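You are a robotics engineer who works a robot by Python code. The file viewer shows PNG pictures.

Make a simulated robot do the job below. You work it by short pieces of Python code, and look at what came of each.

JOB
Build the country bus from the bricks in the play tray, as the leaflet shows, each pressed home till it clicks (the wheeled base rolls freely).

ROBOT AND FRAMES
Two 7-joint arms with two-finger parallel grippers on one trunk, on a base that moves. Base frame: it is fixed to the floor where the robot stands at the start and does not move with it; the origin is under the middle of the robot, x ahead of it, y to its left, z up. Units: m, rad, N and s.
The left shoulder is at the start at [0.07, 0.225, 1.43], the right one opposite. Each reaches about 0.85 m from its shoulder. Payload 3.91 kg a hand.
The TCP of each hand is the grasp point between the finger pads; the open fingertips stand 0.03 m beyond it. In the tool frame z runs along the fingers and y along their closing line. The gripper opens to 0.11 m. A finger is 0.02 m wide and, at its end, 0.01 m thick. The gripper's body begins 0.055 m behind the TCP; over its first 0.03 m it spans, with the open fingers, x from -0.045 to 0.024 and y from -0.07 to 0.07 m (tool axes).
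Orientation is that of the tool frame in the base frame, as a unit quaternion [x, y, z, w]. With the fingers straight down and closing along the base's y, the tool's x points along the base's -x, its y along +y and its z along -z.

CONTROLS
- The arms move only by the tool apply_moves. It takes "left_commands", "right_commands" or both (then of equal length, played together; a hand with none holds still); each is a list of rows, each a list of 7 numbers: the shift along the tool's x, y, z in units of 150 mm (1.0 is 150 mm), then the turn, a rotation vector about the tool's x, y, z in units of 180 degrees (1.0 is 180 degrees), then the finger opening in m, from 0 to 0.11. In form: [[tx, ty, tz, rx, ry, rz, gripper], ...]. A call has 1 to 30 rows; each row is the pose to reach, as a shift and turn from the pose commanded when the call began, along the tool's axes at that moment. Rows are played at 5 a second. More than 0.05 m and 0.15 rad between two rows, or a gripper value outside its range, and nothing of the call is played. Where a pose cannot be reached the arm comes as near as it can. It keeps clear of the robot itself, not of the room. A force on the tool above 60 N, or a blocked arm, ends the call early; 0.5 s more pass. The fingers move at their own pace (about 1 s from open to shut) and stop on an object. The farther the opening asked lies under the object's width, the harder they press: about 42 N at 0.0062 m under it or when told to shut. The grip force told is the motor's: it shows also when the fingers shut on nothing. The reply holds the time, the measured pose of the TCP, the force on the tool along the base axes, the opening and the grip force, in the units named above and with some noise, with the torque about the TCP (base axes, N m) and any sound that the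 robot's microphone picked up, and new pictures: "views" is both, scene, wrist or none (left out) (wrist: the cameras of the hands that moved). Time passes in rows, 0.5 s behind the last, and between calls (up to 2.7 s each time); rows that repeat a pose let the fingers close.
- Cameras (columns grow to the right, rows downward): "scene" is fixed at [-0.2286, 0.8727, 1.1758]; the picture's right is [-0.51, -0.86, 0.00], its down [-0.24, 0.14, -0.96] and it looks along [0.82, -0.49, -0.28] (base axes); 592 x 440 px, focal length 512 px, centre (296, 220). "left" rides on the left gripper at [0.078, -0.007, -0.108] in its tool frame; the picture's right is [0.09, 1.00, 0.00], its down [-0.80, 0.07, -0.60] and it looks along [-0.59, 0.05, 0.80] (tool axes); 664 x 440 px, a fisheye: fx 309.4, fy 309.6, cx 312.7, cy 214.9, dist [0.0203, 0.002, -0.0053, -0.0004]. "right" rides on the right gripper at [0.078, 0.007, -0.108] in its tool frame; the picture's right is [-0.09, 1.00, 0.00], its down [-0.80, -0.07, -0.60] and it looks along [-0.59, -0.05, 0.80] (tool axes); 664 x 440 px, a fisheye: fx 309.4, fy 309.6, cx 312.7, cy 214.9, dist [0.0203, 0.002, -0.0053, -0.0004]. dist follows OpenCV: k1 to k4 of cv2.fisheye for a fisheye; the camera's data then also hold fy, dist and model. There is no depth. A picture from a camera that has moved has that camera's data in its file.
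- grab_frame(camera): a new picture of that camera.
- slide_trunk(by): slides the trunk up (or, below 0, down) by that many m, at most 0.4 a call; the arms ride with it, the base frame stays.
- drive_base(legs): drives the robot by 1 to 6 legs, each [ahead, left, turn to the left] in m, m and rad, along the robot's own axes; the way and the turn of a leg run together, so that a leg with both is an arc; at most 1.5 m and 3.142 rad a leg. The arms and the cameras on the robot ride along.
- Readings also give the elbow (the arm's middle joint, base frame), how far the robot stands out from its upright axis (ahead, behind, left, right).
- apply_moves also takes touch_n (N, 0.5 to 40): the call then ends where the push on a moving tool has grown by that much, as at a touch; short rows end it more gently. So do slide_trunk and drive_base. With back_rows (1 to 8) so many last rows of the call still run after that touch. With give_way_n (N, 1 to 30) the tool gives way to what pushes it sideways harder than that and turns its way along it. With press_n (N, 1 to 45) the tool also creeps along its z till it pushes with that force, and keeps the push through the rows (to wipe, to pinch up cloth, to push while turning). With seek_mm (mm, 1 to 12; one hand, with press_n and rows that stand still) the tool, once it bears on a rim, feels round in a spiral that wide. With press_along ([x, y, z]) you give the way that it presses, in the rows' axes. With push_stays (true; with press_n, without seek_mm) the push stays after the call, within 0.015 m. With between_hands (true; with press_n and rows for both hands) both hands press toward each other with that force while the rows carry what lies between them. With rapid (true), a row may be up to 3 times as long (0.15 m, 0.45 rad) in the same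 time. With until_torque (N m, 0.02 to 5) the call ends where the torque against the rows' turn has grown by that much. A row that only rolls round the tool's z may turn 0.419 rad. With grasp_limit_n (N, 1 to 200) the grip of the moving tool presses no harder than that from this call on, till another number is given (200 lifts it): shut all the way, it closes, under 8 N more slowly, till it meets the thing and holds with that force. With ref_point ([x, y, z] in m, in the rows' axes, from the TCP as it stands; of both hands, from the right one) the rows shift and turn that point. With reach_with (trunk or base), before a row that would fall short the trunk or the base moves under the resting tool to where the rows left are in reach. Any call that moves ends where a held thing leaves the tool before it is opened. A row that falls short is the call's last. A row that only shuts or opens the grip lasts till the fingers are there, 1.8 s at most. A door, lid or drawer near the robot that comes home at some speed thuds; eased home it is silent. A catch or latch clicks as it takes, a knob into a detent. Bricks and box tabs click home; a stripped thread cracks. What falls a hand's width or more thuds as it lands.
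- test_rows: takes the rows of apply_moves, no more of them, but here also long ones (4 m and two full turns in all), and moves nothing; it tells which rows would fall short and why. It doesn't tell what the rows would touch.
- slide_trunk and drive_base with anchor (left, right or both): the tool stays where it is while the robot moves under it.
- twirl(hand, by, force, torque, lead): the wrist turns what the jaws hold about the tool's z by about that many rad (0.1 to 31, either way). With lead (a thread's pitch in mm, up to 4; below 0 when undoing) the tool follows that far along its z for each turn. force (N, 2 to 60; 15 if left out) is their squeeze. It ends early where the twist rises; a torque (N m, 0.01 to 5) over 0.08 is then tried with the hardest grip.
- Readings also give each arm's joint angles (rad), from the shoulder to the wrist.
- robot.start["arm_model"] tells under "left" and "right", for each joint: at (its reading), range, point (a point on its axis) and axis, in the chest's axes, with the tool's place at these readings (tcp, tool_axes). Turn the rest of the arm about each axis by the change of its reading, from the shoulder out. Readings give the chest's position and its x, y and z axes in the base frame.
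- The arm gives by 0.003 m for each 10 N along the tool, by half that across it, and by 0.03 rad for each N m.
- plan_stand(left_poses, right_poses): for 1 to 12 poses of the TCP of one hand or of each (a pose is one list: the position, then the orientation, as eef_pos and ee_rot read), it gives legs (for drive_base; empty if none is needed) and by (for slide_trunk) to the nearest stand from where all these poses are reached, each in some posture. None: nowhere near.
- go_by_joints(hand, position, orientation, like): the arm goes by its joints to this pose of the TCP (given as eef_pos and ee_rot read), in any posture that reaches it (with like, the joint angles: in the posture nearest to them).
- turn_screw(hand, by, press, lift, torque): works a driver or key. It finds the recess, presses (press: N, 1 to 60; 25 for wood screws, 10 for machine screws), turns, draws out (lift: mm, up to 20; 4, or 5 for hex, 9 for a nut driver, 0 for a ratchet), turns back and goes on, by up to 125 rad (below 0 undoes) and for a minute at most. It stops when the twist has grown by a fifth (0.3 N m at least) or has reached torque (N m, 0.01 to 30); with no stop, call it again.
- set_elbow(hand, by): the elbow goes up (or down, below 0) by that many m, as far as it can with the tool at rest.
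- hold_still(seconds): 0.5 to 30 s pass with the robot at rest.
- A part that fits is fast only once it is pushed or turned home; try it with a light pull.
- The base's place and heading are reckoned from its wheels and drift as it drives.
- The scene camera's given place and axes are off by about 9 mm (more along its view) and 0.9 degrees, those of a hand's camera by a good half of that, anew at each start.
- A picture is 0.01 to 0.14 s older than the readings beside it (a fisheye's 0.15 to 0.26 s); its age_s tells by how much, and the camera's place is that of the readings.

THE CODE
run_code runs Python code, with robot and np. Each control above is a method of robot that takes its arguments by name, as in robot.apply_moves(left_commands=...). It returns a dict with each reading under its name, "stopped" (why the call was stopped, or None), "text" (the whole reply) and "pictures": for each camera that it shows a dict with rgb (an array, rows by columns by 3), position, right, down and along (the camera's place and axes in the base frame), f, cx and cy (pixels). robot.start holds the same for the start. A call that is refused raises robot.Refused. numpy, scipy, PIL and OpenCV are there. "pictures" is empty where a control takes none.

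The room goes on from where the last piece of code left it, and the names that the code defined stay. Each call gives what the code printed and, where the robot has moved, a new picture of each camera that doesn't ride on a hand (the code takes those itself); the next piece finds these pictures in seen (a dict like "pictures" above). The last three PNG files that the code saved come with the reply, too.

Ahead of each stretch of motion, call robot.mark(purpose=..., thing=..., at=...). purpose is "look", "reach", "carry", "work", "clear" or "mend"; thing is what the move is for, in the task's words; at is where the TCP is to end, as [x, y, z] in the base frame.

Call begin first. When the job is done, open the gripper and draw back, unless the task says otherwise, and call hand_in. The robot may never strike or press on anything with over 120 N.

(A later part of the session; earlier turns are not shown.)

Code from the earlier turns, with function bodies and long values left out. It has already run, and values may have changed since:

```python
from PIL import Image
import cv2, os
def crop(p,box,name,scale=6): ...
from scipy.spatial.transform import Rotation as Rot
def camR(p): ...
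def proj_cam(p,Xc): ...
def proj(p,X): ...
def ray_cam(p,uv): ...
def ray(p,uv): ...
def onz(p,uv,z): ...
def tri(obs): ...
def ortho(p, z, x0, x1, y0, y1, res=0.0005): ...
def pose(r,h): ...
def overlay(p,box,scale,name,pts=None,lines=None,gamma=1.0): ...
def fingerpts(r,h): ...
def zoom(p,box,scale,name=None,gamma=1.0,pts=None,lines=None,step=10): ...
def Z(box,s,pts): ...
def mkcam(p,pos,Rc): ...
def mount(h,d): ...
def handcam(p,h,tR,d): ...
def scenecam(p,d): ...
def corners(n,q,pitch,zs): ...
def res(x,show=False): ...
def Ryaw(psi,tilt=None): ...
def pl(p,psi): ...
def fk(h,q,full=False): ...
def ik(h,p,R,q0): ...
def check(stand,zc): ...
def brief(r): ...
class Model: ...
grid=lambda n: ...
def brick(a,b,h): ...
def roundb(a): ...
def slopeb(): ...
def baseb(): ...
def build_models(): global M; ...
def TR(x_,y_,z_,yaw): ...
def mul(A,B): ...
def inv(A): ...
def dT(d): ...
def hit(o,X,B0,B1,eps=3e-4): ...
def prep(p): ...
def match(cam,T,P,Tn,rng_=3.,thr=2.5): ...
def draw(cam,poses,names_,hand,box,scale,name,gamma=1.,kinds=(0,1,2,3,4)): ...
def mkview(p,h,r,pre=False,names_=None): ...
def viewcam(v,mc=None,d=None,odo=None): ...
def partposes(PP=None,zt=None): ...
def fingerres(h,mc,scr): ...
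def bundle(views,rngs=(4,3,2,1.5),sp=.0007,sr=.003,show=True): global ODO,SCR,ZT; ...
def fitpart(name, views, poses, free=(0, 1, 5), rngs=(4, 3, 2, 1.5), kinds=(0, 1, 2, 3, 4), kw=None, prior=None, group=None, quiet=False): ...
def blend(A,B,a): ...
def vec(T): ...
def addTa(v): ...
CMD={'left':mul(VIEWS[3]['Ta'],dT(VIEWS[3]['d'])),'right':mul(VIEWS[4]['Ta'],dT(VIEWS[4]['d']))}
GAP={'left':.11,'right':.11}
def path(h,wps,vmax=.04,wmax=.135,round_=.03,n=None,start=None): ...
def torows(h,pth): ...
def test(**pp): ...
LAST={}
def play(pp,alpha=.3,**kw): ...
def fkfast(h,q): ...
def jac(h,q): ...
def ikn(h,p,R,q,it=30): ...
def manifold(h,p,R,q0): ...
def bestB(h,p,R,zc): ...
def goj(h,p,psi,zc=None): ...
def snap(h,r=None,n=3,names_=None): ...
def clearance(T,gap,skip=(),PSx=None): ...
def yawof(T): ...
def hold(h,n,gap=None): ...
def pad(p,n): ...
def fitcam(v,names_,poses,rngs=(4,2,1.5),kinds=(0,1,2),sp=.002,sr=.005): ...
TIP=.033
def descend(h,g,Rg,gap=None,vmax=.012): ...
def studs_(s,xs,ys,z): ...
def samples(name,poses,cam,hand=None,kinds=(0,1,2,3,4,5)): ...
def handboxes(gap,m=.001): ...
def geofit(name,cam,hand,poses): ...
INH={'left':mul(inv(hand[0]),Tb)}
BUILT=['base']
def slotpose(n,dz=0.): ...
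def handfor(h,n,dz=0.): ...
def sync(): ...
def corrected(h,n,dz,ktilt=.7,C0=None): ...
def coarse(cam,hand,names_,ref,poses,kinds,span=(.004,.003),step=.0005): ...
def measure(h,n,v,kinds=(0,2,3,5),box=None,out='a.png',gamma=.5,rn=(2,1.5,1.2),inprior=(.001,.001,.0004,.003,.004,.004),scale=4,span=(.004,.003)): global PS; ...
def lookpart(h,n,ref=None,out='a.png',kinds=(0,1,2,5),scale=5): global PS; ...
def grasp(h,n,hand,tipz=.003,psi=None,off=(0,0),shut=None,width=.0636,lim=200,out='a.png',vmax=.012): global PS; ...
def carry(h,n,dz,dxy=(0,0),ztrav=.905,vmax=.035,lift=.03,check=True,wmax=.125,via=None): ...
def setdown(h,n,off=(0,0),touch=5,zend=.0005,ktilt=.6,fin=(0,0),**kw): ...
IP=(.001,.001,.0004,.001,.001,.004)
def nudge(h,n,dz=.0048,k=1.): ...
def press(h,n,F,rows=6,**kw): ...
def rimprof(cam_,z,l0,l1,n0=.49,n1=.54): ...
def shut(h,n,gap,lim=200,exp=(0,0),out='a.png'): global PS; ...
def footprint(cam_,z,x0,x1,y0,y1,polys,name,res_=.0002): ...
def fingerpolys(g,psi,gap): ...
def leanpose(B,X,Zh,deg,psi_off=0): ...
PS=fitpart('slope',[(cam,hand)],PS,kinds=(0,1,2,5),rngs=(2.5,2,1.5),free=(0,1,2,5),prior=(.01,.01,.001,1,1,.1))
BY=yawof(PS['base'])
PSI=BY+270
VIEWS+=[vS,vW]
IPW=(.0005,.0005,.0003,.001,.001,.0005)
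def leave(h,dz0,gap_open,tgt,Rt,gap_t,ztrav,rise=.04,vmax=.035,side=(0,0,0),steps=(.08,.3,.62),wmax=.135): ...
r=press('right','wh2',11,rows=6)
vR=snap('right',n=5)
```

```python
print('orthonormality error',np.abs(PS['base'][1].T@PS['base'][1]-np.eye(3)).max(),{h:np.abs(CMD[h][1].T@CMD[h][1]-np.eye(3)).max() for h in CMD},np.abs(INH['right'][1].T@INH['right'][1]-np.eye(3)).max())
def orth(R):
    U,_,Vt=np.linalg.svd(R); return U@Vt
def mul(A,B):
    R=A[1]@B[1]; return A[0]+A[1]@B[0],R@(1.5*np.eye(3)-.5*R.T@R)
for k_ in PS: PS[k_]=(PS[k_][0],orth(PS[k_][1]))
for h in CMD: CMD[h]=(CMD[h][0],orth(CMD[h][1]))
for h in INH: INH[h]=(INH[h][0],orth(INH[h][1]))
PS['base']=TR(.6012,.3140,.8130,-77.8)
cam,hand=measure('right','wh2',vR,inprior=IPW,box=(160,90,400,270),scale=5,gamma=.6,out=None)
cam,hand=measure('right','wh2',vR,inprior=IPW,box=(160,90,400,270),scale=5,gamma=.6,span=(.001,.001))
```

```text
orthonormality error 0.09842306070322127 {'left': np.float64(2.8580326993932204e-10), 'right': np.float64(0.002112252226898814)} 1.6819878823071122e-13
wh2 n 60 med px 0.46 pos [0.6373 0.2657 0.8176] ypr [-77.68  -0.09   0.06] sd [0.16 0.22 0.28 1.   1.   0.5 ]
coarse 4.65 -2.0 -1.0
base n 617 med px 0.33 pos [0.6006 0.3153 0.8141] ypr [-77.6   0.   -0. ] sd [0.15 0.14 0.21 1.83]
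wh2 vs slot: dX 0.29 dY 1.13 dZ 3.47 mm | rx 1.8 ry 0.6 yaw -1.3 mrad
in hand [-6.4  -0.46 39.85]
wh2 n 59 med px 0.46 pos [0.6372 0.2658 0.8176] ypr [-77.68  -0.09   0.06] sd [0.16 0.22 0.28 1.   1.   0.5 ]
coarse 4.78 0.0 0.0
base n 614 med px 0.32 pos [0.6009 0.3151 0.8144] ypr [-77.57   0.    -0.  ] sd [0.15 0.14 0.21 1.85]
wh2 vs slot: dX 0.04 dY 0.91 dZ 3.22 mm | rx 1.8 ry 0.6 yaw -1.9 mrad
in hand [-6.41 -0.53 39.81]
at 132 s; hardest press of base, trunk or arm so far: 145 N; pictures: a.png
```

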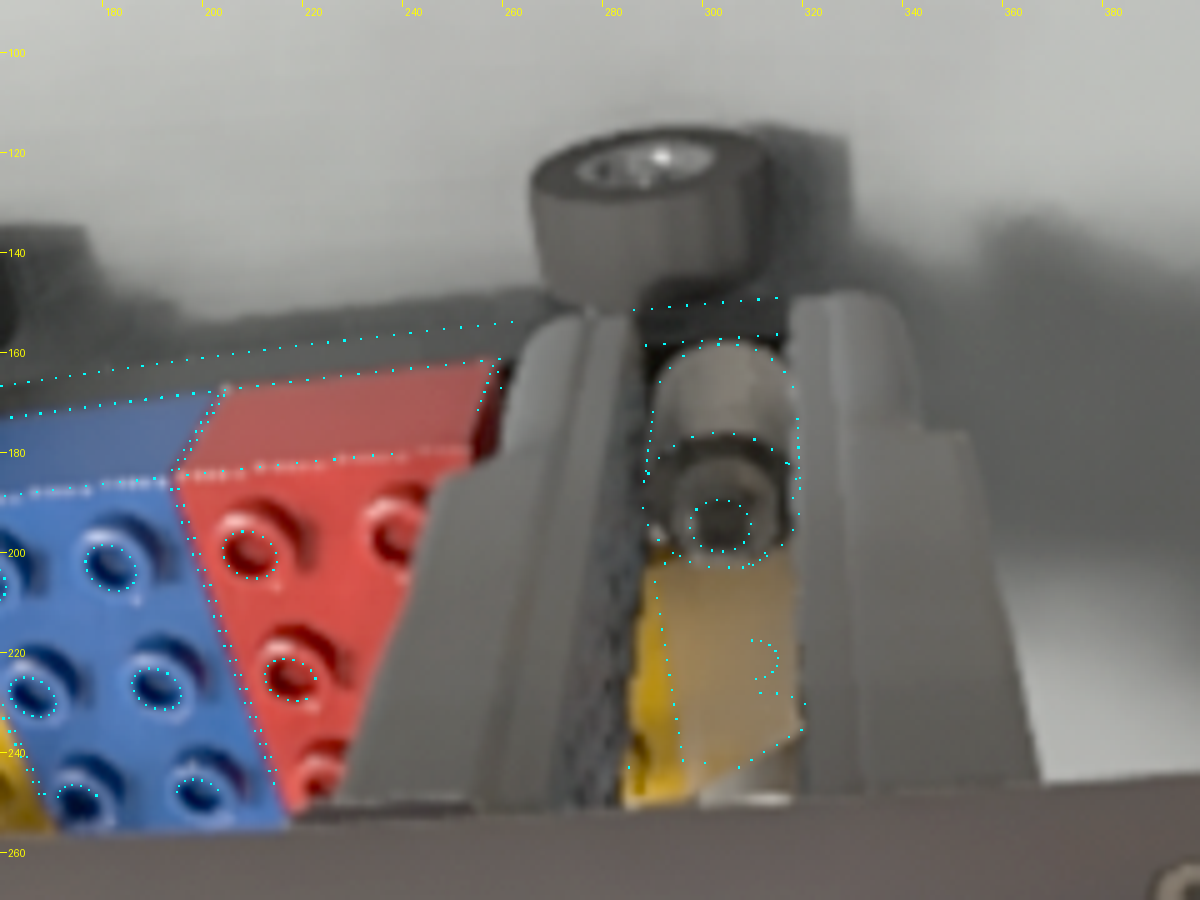

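```python
a,Ra=CMD['right']; up=.00041*LAST['Fz']; sh=PS['base'][1]@[.0003,-.0012,0]; gp=GAP['right']
robot.mark(purpose='mend',thing='white round brick',at=list(a+[0,0,up]+sh))
r=play({'right':[(a+[0,0,up+.0006],Ra,gp),(a+[0,0,up+.0008],Ra,gp),(a+[0,0,up+.0008]+sh,Ra,gp)]},alpha=0)
vR=snap('right',n=5); cam,hand=measure('right','wh2',vR,inprior=IPW,box=(160,90,400,270),scale=5,gamma=.6)
```

```text
right rows 3 err mm [ 0.8 -1.2  0.9] mrad [-1.1 -5.1  1. ]
t=132.6 stopped=None
 left p=[0.5886 0.3751 0.848 ] ypr=[-80.2  -6.6 -34.5] F=[0.5, 0.0, 0.1] gap=0.0629 grip=32.6 q=[1.272, 0.588, -1.845, 1.468, -0.651, 0.204, 0.876]
 right p=[0.6425 0.2642 0.8587] ypr=[-167.7   -0.2   -0.1] F=[0.5, -0.2, -0.2] gap=0.0143 grip=24.3 q=[1.567, 0.23, -2.142, 1.299, -1.021, 0.147, -0.475]
  | right joints allow a turn about the tool's z of: [3.665, -2.793]
  | chest position: [0.1124, 0.2427, 1.2759]
wh2 n 61 med px 0.55 pos [0.6365 0.2637 0.8189] ypr [-77.69  -0.24   0.04] sd [0.16 0.21 0.28 1.   1.   0.5 ]
coarse 4.76 2.0 -1.5
base n 639 med px 0.31 pos [0.6    0.3128 0.8147] ypr [-77.85   0.    -0.  ] sd [0.14 0.13 0.2  1.83]
wh2 vs slot: dX -0.40 dY 1.32 dZ 4.26 mm | rx 4.3 ry -0.2 yaw 2.7 mrad
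in hand [-6.36 -0.38 39.78]
at 133 s; hardest press of base, trunk or arm so far: 145 N; pictures: scene, a.png
```

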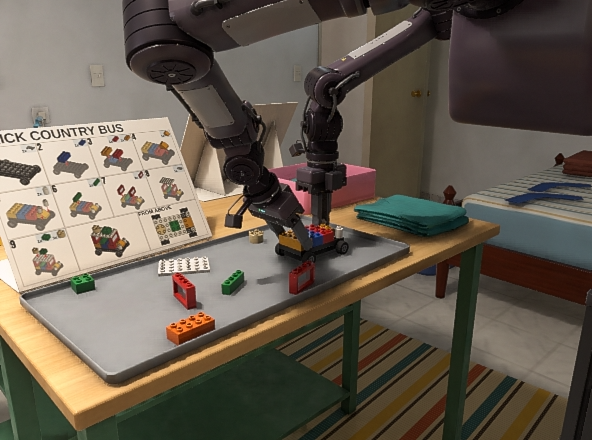

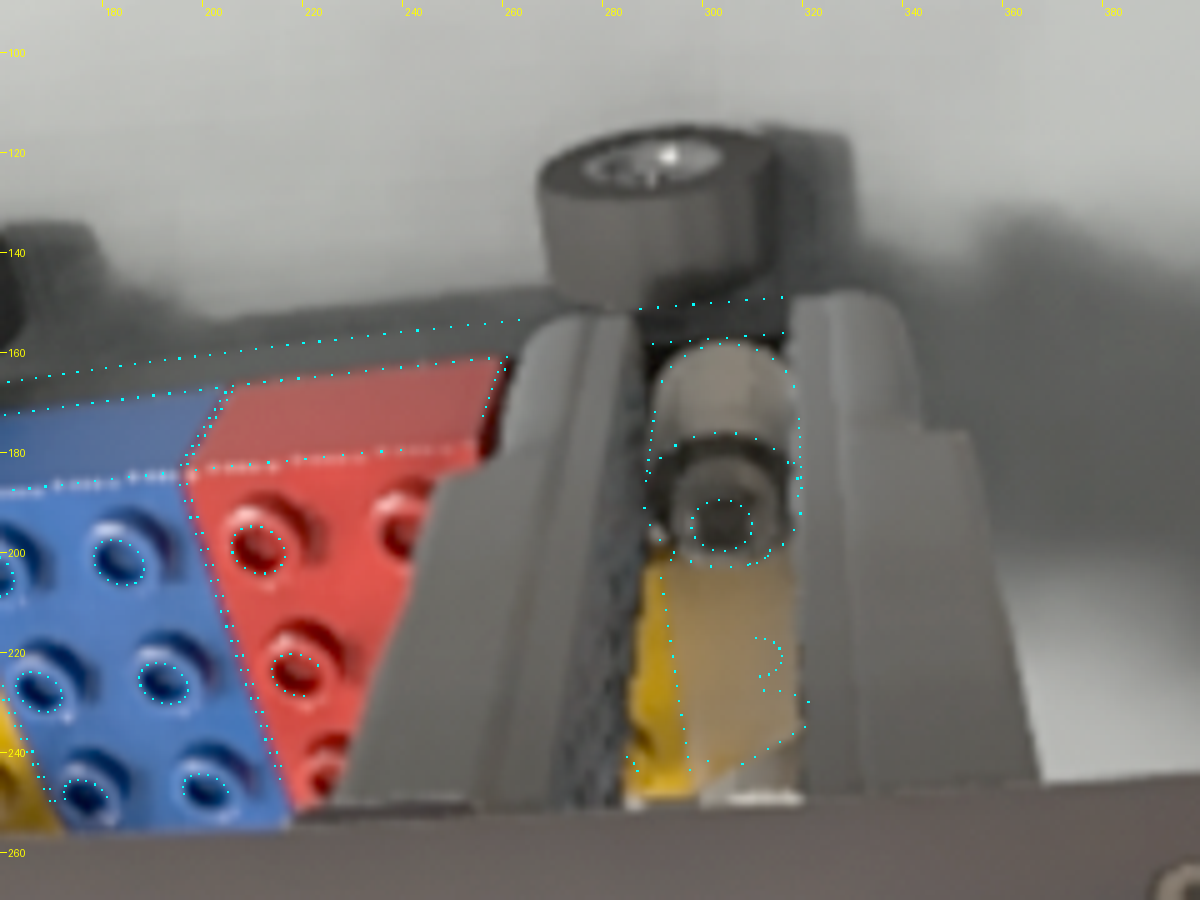

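```python
a,Ra=CMD['right']; sh=PS['base'][1]@[.0003,-.0016,0]
r=play({'right':[(a+sh,Ra,gp),(a+sh,Ra,gp)]},alpha=0)
vR=snap('right',n=5); cam,hand=measure('right','wh2',vR,inprior=IPW,box=(160,90,400,270),scale=4,gamma=.6)
```

```text
right rows 2 err mm [-0.1  1.2  1.2] mrad [-1.1 -5.1  1. ]
t=133.1 stopped=None
 left p=[0.5886 0.3752 0.848 ] ypr=[-80.2  -6.6 -34.5] F=[-0.8, 0.2, 0.3] gap=0.0629 grip=33.1 q=[1.272, 0.588, -1.845, 1.468, -0.651, 0.204, 0.874]
 right p=[0.6401 0.266  0.859 ] ypr=[-167.7   -0.2   -0.1] F=[0.1, 0.6, 0.2] gap=0.0143 grip=23.9 q=[1.569, 0.232, -2.142, 1.307, -1.021, 0.143, -0.469]
  | right joints allow a turn about the tool's z of: [3.665, -2.793]
  | chest position: [0.1125, 0.2426, 1.276]
wh2 n 59 med px 0.55 pos [0.6343 0.2645 0.8193] ypr [-77.74  -0.24   0.01] sd [0.16 0.21 0.28 1.   1.   0.5 ]
coarse 4.7 -2.5 0.0
base n 682 med px 0.30 pos [0.5995 0.3151 0.8145] ypr [-77.95   0.    -0.  ] sd [0.13 0.13 0.2  1.61]
wh2 vs slot: dX 0.68 dY -0.54 dZ 4.76 mm | rx 4.1 ry -0.7 yaw 3.7 mrad
in hand [-6.27 -0.32 39.77]
at 133 s; hardest press of base, trunk or arm so far: 145 N; pictures: scene, a.png
```

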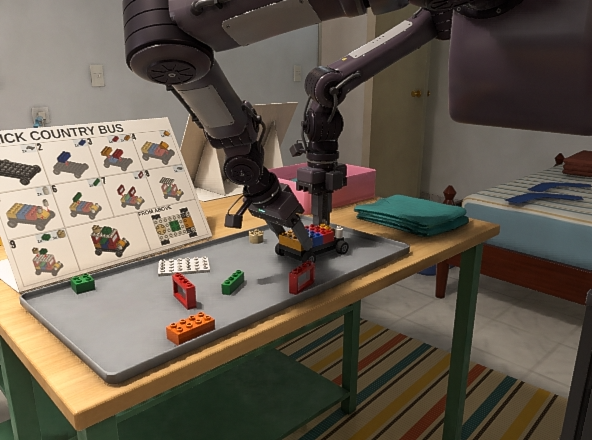

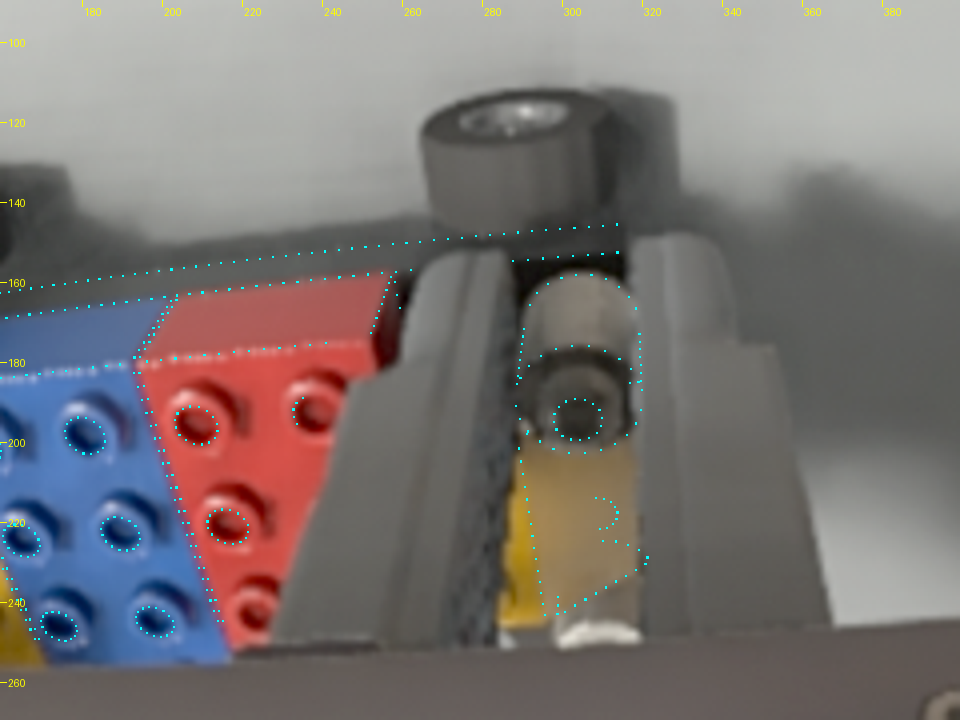

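```python
CMD['right']=(pose(r,'right')[0],CMD['right'][1])
r=press('right','wh2',12,rows=6,seek_mm=2)
vR=snap('right',n=5); cam,hand=measure('right','wh2',vR,inprior=IPW,box=(160,90,400,270),scale=4,gamma=.6)
```

```text
right rows 6 err mm [ 1.9 -0.4 -6.8] mrad [-15.8   1.4   1. ]
t=137.7 stopped=stopped in row 6 (right hand): it sank and bears again, or is held from two sides; the commanded pose is now the measured one
 left p=[0.589  0.3751 0.8479] ypr=[-80.2  -6.6 -34.5] F=[0.6, 0.6, -0.3] gap=0.0629 grip=32.0 q=[1.272, 0.588, -1.845, 1.468, -0.651, 0.204, 0.876]
 right p=[0.642  0.2656 0.8522] ypr=[-167.7    0.1   -0.9] F=[0.1, 0.0, 1.0] gap=0.0143 grip=24.4 q=[1.552, 0.211, -2.143, 1.271, -1.031, 0.152, -0.482]
  | right joints allow a turn about the tool's z of: [3.665, -2.793]
  | the right tool went since the first touch: [0.001, 0.0011, -0.0041]
  | chest position: [0.1127, 0.2426, 1.2758]
  | heard: click
  | stopped in row 6 (right hand): it sank and bears again, or is held from two sides; the commanded pose is now the measured one
sank mm 6.80 hand vs home (bus axes, mm) [-0.38 -0.83 -1.61] mean F [0.33, -0.88, 7.36] tq [0.02, -0.03, 0.03]
wh2 n 56 med px 0.60 pos [0.6359 0.2646 0.8132] ypr [-77.68   0.13  -0.76] sd [0.17 0.22 0.28 1.   1.   0.5 ]
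coarse 4.76 1.5 2.0
base n 584 med px 0.35 pos [0.6016 0.3141 0.814 ] ypr [-78.01   0.    -0.  ] sd [0.15 0.14 0.21 1.94]
wh2 vs slot: dX -0.38 dY -0.74 dZ -0.83 mm | rx -5.0 ry -12.4 yaw 5.8 mrad
in hand [-6.36 -0.25 39.72]
at 138 s; hardest press of base, trunk or arm so far: 145 N; pictures: scene, a.png
```

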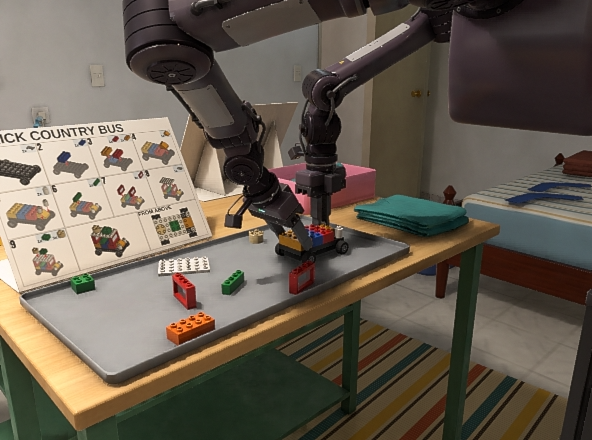

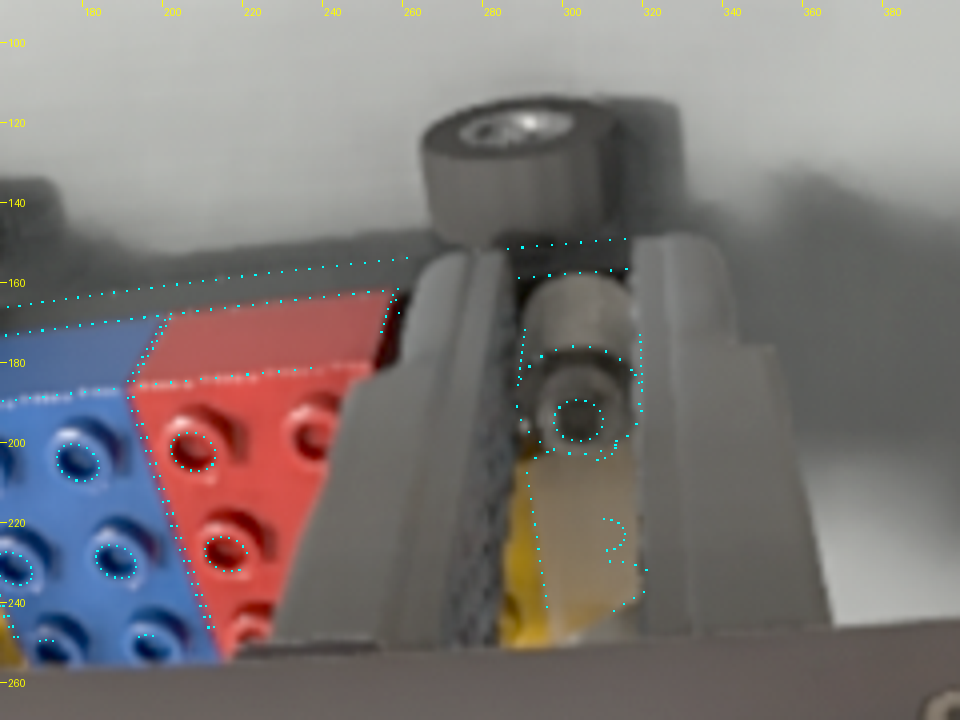

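```python
BUILT.append('wh2'); PS['base']=TR(.6012,.3142,.8128,-77.9); sync()
CMD['right']=(hand[0][0].copy(),hand[0][1].copy())
a,Ra=CMD['right']; side=PS['base'][1]@[0,.002,0]; LEAN=-42
p0=[(a,Ra,.022)]+[(a+[0,0,.024*s]+side*min(1,.4+2*s),Ra,.022) for s in(.1,.35,.7)]
W1=(a+[0,0,.04]+side,Ra); Wm=leanpose(PS['base'],.085,.05,LEAN*.75,180); Wp=leanpose(PS['base'],.046+.04*np.sin(np.radians(42)),-.015+.04*np.cos(np.radians(42)),LEAN,180)
GAP['right']=.022
pR=p0+path('right',[(W1[0],W1[1],.022),(Wm[0],Wm[1],.11),(Wp[0],Wp[1],.11)],vmax=.015,wmax=.12,round_=.02,start=(p0[-1][0],Ra)); pR+=[pR[-1]]
print(len(pR)); print([min(list(clearance((a_,b_),c_).values())+[25]) for a_,b_,c_ in pR])
test(right=pR)
```

```text
24
[np.float64(3.2), np.float64(3.3), np.float64(3.3), np.float64(8.1), np.float64(10.1), np.float64(19.2), np.float64(24.6), 25, 25, 25, 25, 25, 25, 25, 25, 25, 25, 25, 25, 25, 25, 25, np.float64(24.1), np.float64(24.1)]
every row is in reach
at 138 s; hardest press of base, trunk or arm so far: 145 N; pictures: scene
```

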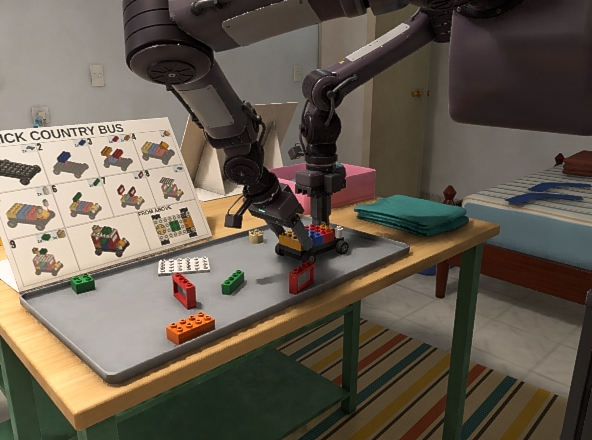

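```python
robot.mark(purpose='reach',thing='wheeled base',at=list(Wp[0]))
r=play({'right':pR})
vR=snap('right',n=4); cam,hand=viewcam(vR)
def fitbus3(cam,hand,span=(.005,.003),zs=(-.003,-.0015,0,.0015,.003),kinds=(0,2,5)):
    global PS
    B=PS['base']; best=None
    for dz in zs:
        PS['base']=(B[0]+[0,0,dz],B[1]); sync(); s=coarse(cam,hand,BUILT,'base',PS,kinds,span,.001)
        if best is None or s[0]>best[0][0]: best=(s,dz)
    print('coarse',np.round(best[0],4),best[1]); PS['base']=mul((B[0]+[0,0,best[1]],B[1]),dT([best[0][1],best[0][2],0,0,0,0])); sync()
    PS=fitpart('base',[(cam,hand)],PS,free=(0,1,2,5),kinds=kinds,rngs=(2.5,2,1.5),group=BUILT,prior=(.01,.01,.002,1,1,.1))
fitbus3(cam,hand)
print('tip in bus frame',mul(inv(PS['base']),(hand[0][0]+hand[0][1][:,2]*TIP,hand[0][1]))[0]*1000)
draw(cam,PS,BUILT,hand,(180,70,440,270),5,'a.png',.6,(0,1,2,4,5))
```

```text
right rows 24 err mm [-1.6 -0.1 -1. ] mrad [ 4.5 -0.5  0.9]
t=142.9 stopped=None
 left p=[0.5891 0.3744 0.8479] ypr=[-80.2  -6.6 -34.5] F=[1.2, -0.2, 0.2] gap=0.0629 grip=32.7 q=[1.272, 0.588, -1.845, 1.466, -0.651, 0.206, 0.876]
 right p=[0.6195 0.2214 0.851 ] ypr=[99.1  8.1 41.6] F=[-0.6, 1.0, 0.6] gap=0.1081 grip=0.1 q=[1.129, 0.817, -1.656, 1.447, -0.723, 0.379, 0.607]
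  | right joints allow a turn about the tool's z of: [2.618, -4.014]
  | chest position: [0.1135, 0.241, 1.276]
coarse [ 4.4423  0.001  -0.001 ] 0.003
base n 835 med px 0.55 pos [0.6007 0.3146 0.8149] ypr [-78.29   0.    -0.  ] sd [0.36 0.07 0.1  1.64]
tip in bus frame [73.1784  0.2245 11.6727]
at 143 s; hardest press of base, trunk or arm so far: 145 N; pictures: scene, a.png
```

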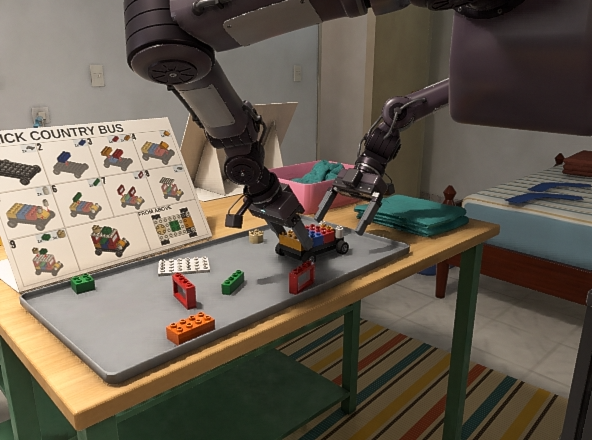

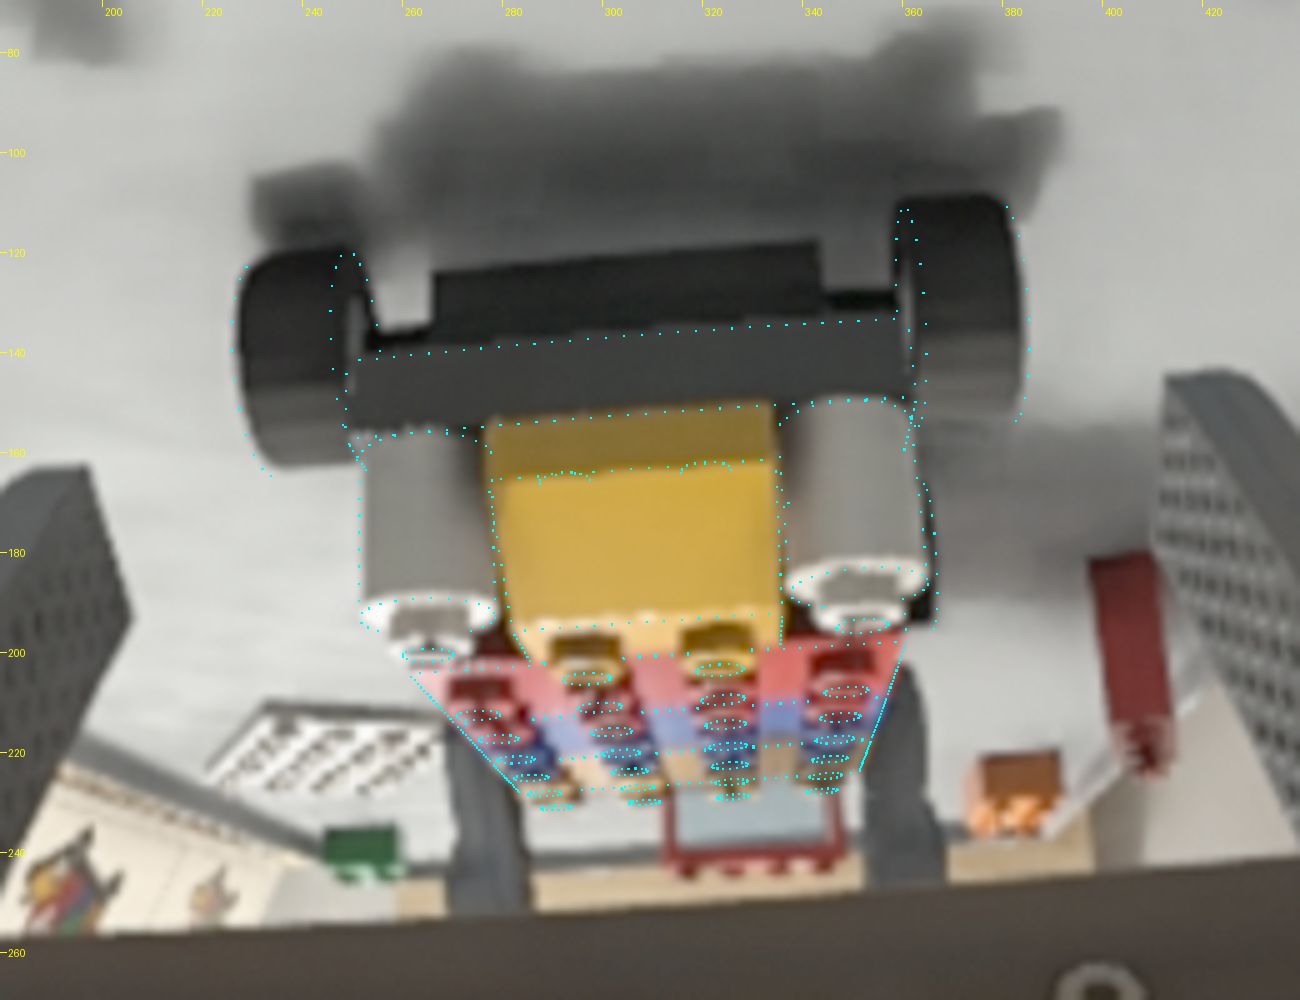

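```python
CMD['right']=(hand[0][0].copy(),blend(CMD['right'],hand[0],.5)[1])
Tg=leanpose(PS['base'],.044,-.0175,LEAN,180)
pR=path('right',[(Tg[0],Tg[1],.11)],vmax=.01)+[(Tg[0],Tg[1],.11),(Tg[0],Tg[1],.086)]
robot.mark(purpose='reach',thing='wheeled base',at=list(Tg[0]))
r=play({'right':pR},grasp_limit_n=25)
vR=snap('right',n=4); cam,hand=viewcam(vR); fitbus3(cam,hand,(.003,.002),(-.0015,0,.0015))
print('tip in bus frame',mul(inv(PS['base']),(hand[0][0]+hand[0][1][:,2]*TIP,hand[0][1]))[0]*1000)
draw(cam,PS,BUILT,hand,(150,70,470,270),4,'a.png',.6,(0,1,2,4,5))
```

```text
right rows 9 err mm [ 0.3 -1.1  0.8] mrad [ 0.7  0.5 -4.1]
t=145.7 stopped=None
 left p=[0.5887 0.3746 0.8479] ypr=[-80.5  -6.6 -34.4] F=[-1.1, -0.4, -0.5] gap=0.0629 grip=32.8 q=[1.274, 0.59, -1.845, 1.468, -0.653, 0.208, 0.873]
 right p=[0.6145 0.2488 0.8228] ypr=[98.6  7.7 41.5] F=[1.5, -1.0, -0.1] gap=0.0895 grip=23.8 q=[1.096, 0.728, -1.695, 1.388, -0.651, 0.346, 0.637]
  | right joints allow a turn about the tool's z of: [2.793, -4.014]
  | chest position: [0.1135, 0.2411, 1.2755]
coarse [ 4.4267 -0.003   0.001 ] 0
base n 214 med px 0.43 pos [0.6014 0.3162 0.8153] ypr [-78.53   0.    -0.  ] sd [0.37 0.44 0.09 8.27]
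tip in bus frame [ 46.0598  -0.1214 -16.6588]
at 146 s; hardest press of base, trunk or arm so far: 145 N; pictures: scene, a.png
```

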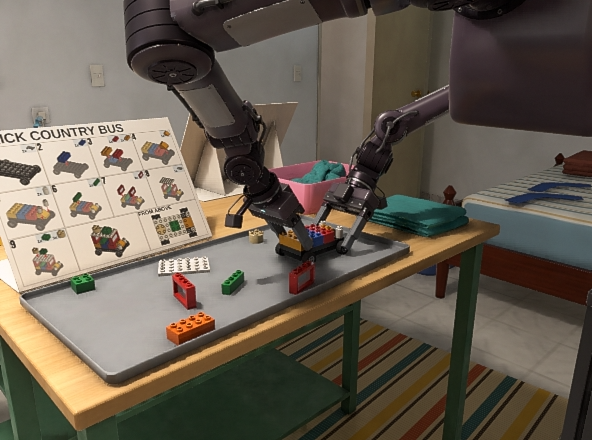

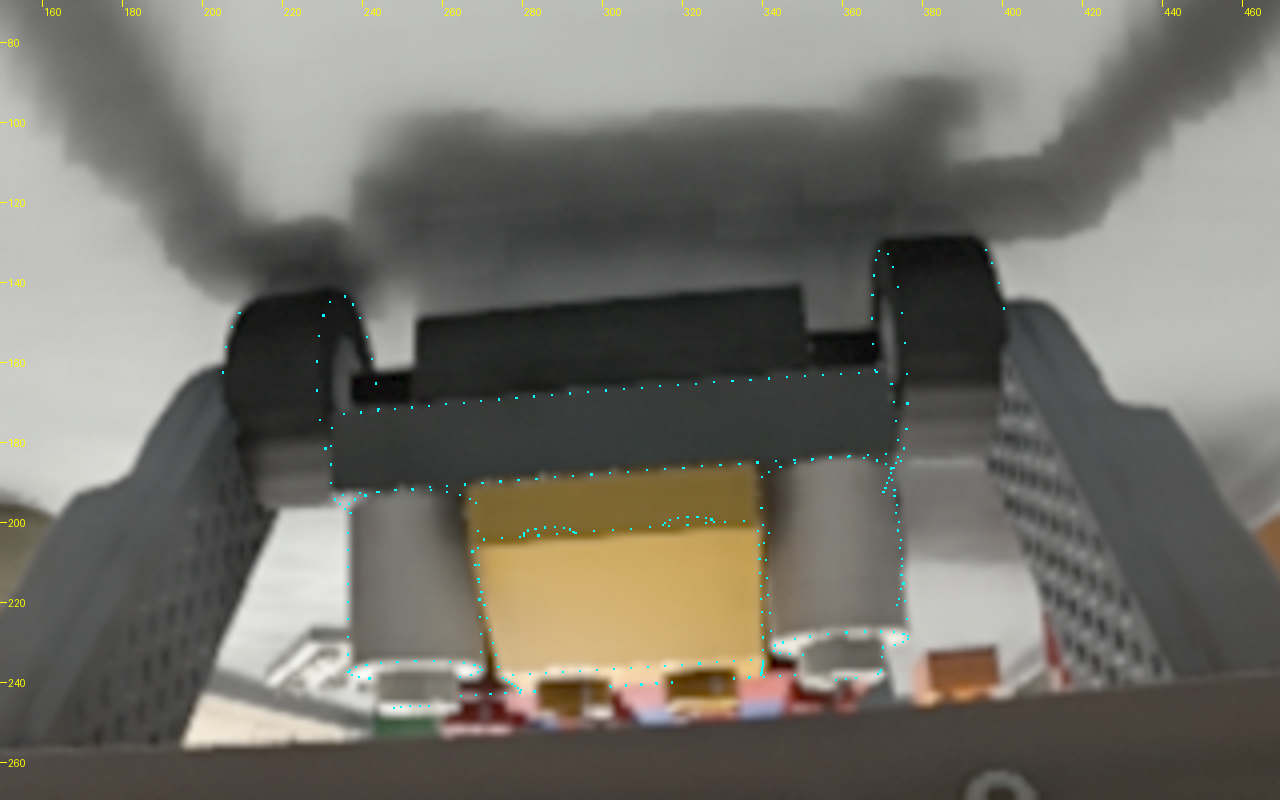

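```python
PS['base']=TR(.6015,.3135,.8128,-78.2); sync()
Tm=pose(r,'left'); CMD['left']=blend(CMD['left'],Tm,.5)
a,Ra=CMD['left']; zt=Ra[:,2]
p0=[(a,Ra,.078)]+[(a-zt*s,Ra,.078) for s in(.004,.013)]
g=PS['green14'][0]+[0,0,.076]; Rg=Ryaw(yawof(PS['green14'])-180); GAP['left']=.078
Rm=blend((a,Ra),(g,Rg),.12)[1]
pL=p0+path('left',[(a-zt*.04+[0,0,.008],Rm,.078),(np.r_[g[:2],.885],Rg,.078),(g,Rg,.078)],vmax=.025,wmax=.12,round_=.025,start=(p0[-1][0],Ra)); pL+=[pL[-1]]
print(len(pL),[float(min(list(clearance((a_,b_),c_).values())+[25])) for a_,b_,c_ in pL])
t=test(left=pL)
assert 'every row' in t['text']
robot.mark(purpose='reach',thing='green 1x4 brick',at=list(g))
r=play({'left':pL})
v,cam,hand=lookpart('left','green14')
```

```text
17 [7.1, 7.1, 7.2, 7.5, 20.4, 25.0, 25.0, 25.0, 25.0, 25.0, 25.0, 25.0, 25.0, 25.0, 25.0, 25.0, 25.0]
every row is in reach
left rows 17 err mm [-0.1  0.7 -0.3] mrad [1.2 2.6 1.3]
t=150.1 stopped=None
 left p=[0.5355 0.5248 0.8575] ypr=[-139.3    0.1    0.1] F=[0.5, 0.2, 0.0] gap=0.0776 grip=0.0 q=[1.644, 0.602, -2.204, 1.646, -0.984, 0.03, -0.033]
 right p=[0.6125 0.2495 0.8239] ypr=[98.5  7.6 41.6] F=[0.3, 0.0, 0.8] gap=0.0894 grip=24.3 q=[1.101, 0.731, -1.691, 1.396, -0.656, 0.344, 0.641]
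  | left joints allow a turn about the tool's z of: [3.142, -3.142]
  | chest position: [0.1126, 0.2415, 1.2693]
green14 n 188 med px 0.21 pos [0.5343 0.5241 0.7818] ypr [40.71  0.   -0.  ] sd [0.08 0.1  4.58]
moved by [-1.3 -0.   0. ] hand-cmd [-0.1  0.3  0.4]
at 150 s; hardest press of base, trunk or arm so far: 145 N; pictures: scene, a.png
```

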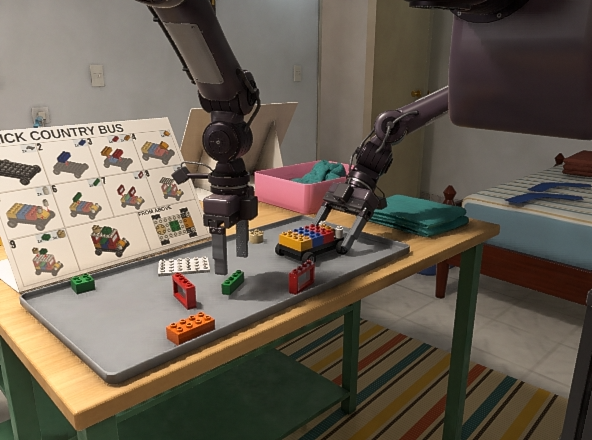

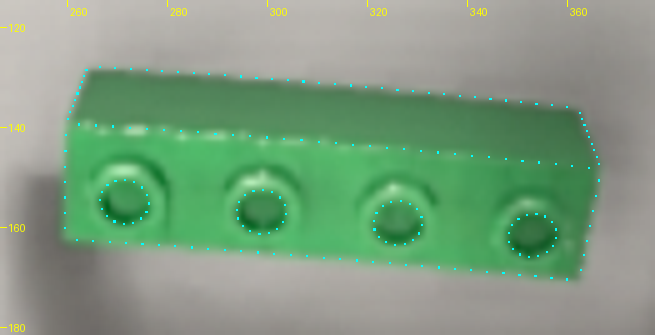

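```python
PS['green14']=TR(*PS['green14'][0],yawof(PS['green14'])-180)
r=grasp('left','green14',hand,tipz=.004,out='b.png')
c1=viewcam(VIEWS[2])[0]
o_=np.array([.7118,.8415,.7813]); e1=np.array([.8167,.4398,.7813])-o_; W_=np.linalg.norm(e1); e1/=W_; e2=np.array([.9167,.4939,1.0504])-np.array([.8167,.4398,.7813]); e2-=e1*(e2@e1); H_=np.linalg.norm(e2); e2/=H_
U,V_=np.meshgrid(np.arange(0,.32,.0002),np.arange(.2,-.005,-.0002)); X=o_+U.ravel()[:,None]*e1+V_.ravel()[:,None]*e2; uv=proj(c1,X).astype(np.float32)
Image.fromarray(cv2.remap(c1['rgb'],uv[:,0].reshape(U.shape),uv[:,1].reshape(U.shape),cv2.INTER_LANCZOS4)).save('a.png')
```

```text
clear {'green14': np.float64(7.4)}
left rows 8 err mm [-0.9 -0.8 -0.4] mrad [-0.7  1.9 -0.1]
t=152.5 stopped=None
 left p=[0.5334 0.5233 0.8184] ypr=[-139.3    0.1   -0. ] F=[0.4, 0.1, -0.1] gap=0.0627 grip=42.2 q=[1.518, 0.585, -2.164, 1.562, -0.956, -0.03, -0.082]
 right p=[0.6126 0.2495 0.8237] ypr=[98.5  7.6 41.6] F=[-0.9, -0.1, -0.8] gap=0.0894 grip=24.4 q=[1.101, 0.733, -1.691, 1.398, -0.656, 0.344, 0.641]
  | left joints allow a turn about the tool's z of: [3.142, -3.316]
  | chest position: [0.1127, 0.2415, 1.269]
green14 n 182 med px 0.28 pos [0.5344 0.523  0.7824] ypr [-139.26    0.     -0.  ] sd [0.22 0.09 0.35 4.43]
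moved by [ 0.1 -1.1  0.6] in hand [ 0.72  0.08 36.97] axes [[-1.0, 0.002, -0.0], [0.002, 1.0, -0.002], [0.0, -0.002, -1.0]]
at 153 s; hardest press of base, trunk or arm so far: 145 N; pictures: scene, b.png, a.png
```

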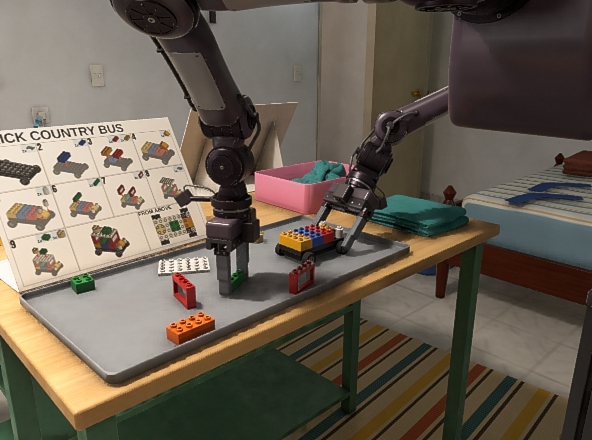

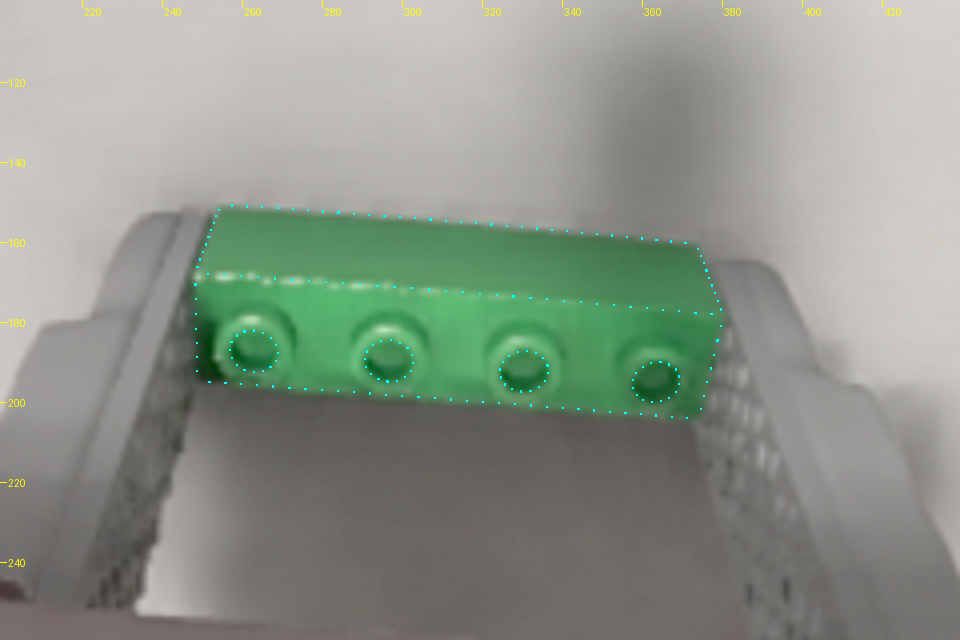

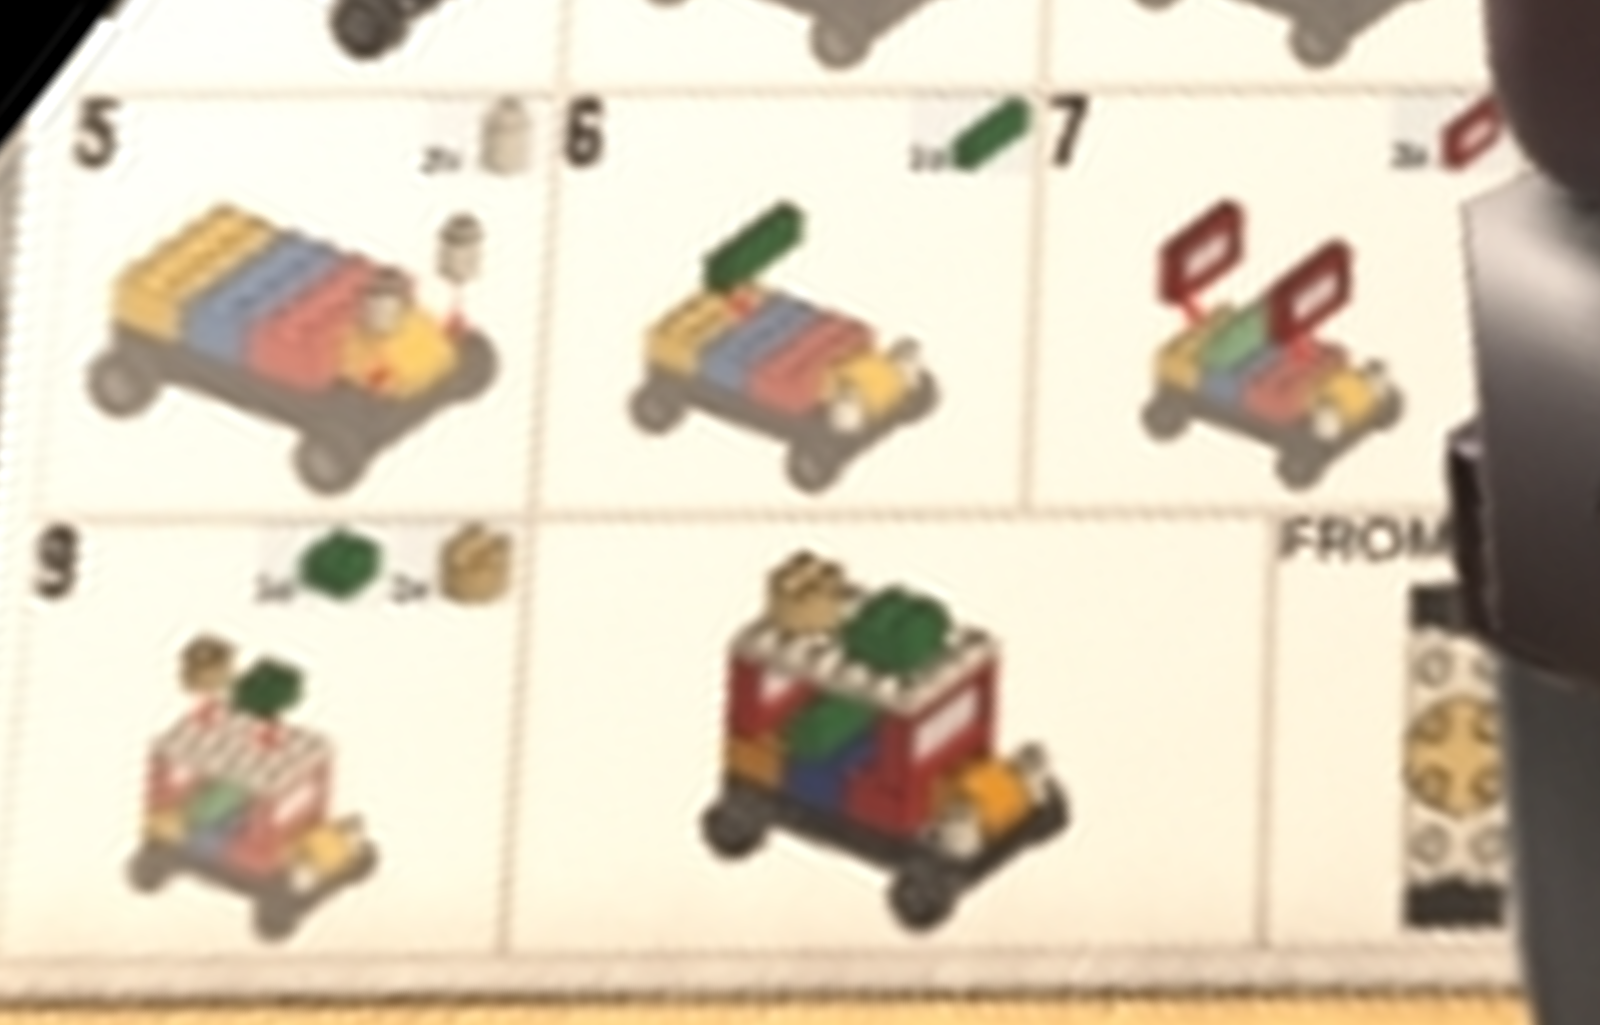

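```python
r=carry('left','green14',.012,(0,0),ztrav=.903,vmax=.03)
vL=snap('left',n=4); cam,hand=measure('left','green14',vL,inprior=IP,span=(.005,.004))
```

```text
every row is in reach
left rows 17 err mm [ 0.5 -0.1  0. ] mrad [ 4.  -6.8 -1.7]
t=156.1 stopped=None
 left p=[0.5972 0.3362 0.881 ] ypr=[-78.4  -0.3   0.2] F=[-0.1, 0.0, 0.3] gap=0.0631 grip=42.0 q=[1.487, 0.094, -1.916, 1.267, -1.213, 0.028, 1.194]
 right p=[0.6127 0.249  0.8237] ypr=[98.5  7.6 41.6] F=[0.0, -0.7, 0.5] gap=0.0895 grip=24.5 q=[1.098, 0.73, -1.691, 1.393, -0.653, 0.342, 0.639]
  | left joints allow a turn about the tool's z of: [4.712, -1.92]
  | chest position: [0.1134, 0.2404, 1.2736]
green14 n 186 med px 0.32 pos [0.5973 0.3364 0.8445] ypr [-78.27  -0.36   0.31] sd [0.18 0.09 0.28 0.99 1.   2.85]
coarse 4.26 1.5 -0.5
base n 852 med px 0.30 pos [0.601  0.3123 0.8139] ypr [-78.46   0.    -0.  ] sd [0.08 0.05 0.16 1.2 ]
green14 vs slot: dX -0.36 dY 1.23 dZ 11.33 mm | rx 7.3 ry 4.0 yaw 3.4 mrad
in hand [ 0.58  0.07 36.92 -1.55  0.29 -3.03]
at 156 s; hardest press of base, trunk or arm so far: 145 N; pictures: scene, a.png
```

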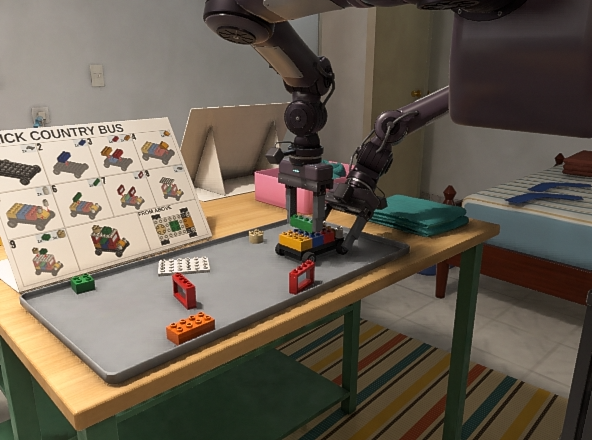

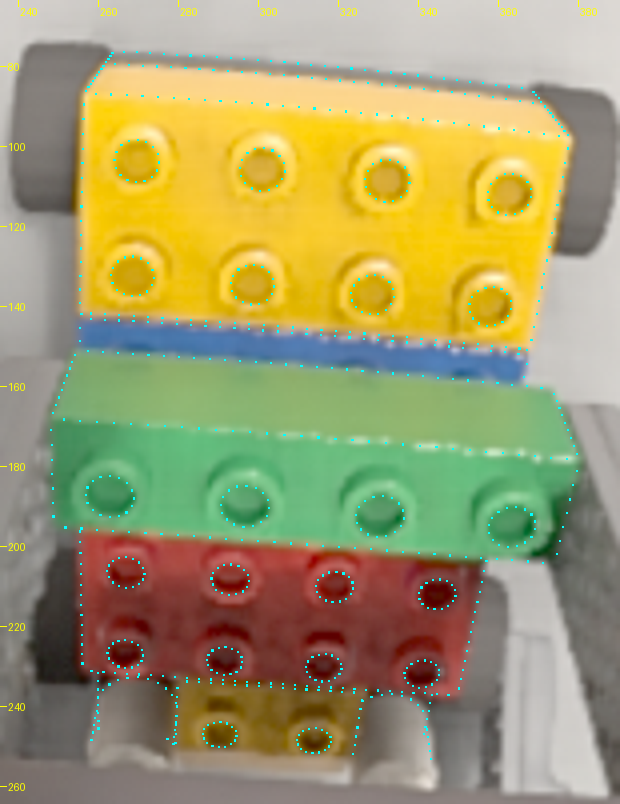

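```python
def offs(n): return vec(mul(inv(slotpose(n)),PS[n]))
def fit_and_press(h,n,F,tol=.0011,inprior=None,rows=6,**kw):
    inprior=inprior or IP
    r=setdown(h,n,**kw); v=snap(h,n=4); measure(h,n,v,inprior=inprior,out='b.png'); E=offs(n)
    if np.hypot(E[0],E[1])>tol or E[2]>.006 or abs(E[5])>.015: print('NOT PRESSED'); return r
    CMD[h]=(pose(r,h)[0],CMD[h][1]); r=press(h,n,F,rows=rows); v=snap(h,n=4); measure(h,n,v,inprior=inprior,out='a.png'); return r
r=fit_and_press('left','green14',18)
```

```text
left rows 9 err mm [ 1.  -0.5  4. ] mrad [0.6 3.6 2.1]
t=158.6 stopped=stopped in row 9 (left hand): the force on the tool changed by as much as was asked; the commanded pose now lies on the row's line, as far along as the tool got
 left p=[0.5969 0.3353 0.8733] ypr=[-78.4   0.4  -0.1] F=[-0.6, -0.6, 0.8] gap=0.0631 grip=41.9 q=[1.471, 0.086, -1.922, 1.243, -1.206, 0.033, 1.18]
 right p=[0.6122 0.2483 0.8239] ypr=[98.4  7.7 41.7] F=[0.8, 0.8, -0.2] gap=0.0895 grip=24.6 q=[1.098, 0.73, -1.691, 1.391, -0.653, 0.344, 0.639]
  | left joints allow a turn about the tool's z of: [4.712, -1.92]
  | chest position: [0.1133, 0.2401, 1.2735]
  | stopped in row 9 (left hand): the force on the tool changed by as much as was asked; the commanded pose now lies on the row's line, as far along as the tool got
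hand vs home (bus axes, mm) [0.68 0.91 3.66]
green14 n 182 med px 0.30 pos [0.5963 0.3352 0.8369] ypr [-78.26   0.34   0.06] sd [0.18 0.09 0.28 0.99 1.   2.84]
coarse 4.22 0.5 0.0
base n 839 med px 0.38 pos [0.601  0.312  0.8148] ypr [-78.43   0.    -0.  ] sd [0.08 0.06 0.15 1.31]
green14 vs slot: dX 0.40 dY 0.07 dZ 2.98 mm | rx -5.6 ry 2.2 yaw 2.9 mrad
in hand [ 0.49  0.08 36.91 -1.52  0.22 -3.62]
left rows 6 err mm [-0.2  0.  -3.4] mrad [3.7 1.1 0.6]
t=159.9 stopped=None
 left p=[0.5967 0.3353 0.8699] ypr=[-78.5   0.2   0.1] F=[-2.7, 0.1, 19.1] gap=0.0631 grip=41.7 q=[1.463, 0.079, -1.925, 1.227, -1.199, 0.03, 1.171]
 right p=[0.6121 0.2479 0.8239] ypr=[98.3  7.5 41.6] F=[2.6, 0.0, 0.7] gap=0.0895 grip=24.5 q=[1.096, 0.724, -1.691, 1.384, -0.654, 0.346, 0.641]
  | left joints allow a turn about the tool's z of: [4.538, -1.92]
  | chest position: [0.1113, 0.2399, 1.2722]
  | heard: click
sank mm 3.40 hand vs home (bus axes, mm) [0.64 0.71 0.26] mean F [-2.53, -0.12, 13.31] tq [0.04, 0.07, -0.03]
green14 n 158 med px 0.29 pos [0.5964 0.3354 0.8331] ypr [-78.25   0.21   0.12] sd [0.18 0.09 0.28 0.99 1.   2.88]
coarse 4.18 -0.5 0.0
base n 829 med px 0.36 pos [0.6011 0.3121 0.8141] ypr [-78.47   0.    -0.  ] sd [0.08 0.06 0.15 1.31]
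green14 vs slot: dX 0.30 dY 0.04 dZ -0.22 mm | rx -3.1 ry 2.7 yaw 3.9 mrad
in hand [ 0.62  0.06 36.9  -1.49  0.15 -4.51]
at 160 s; hardest press of base, trunk or arm so far: 145 N; pictures: scene, b.png, a.png
```

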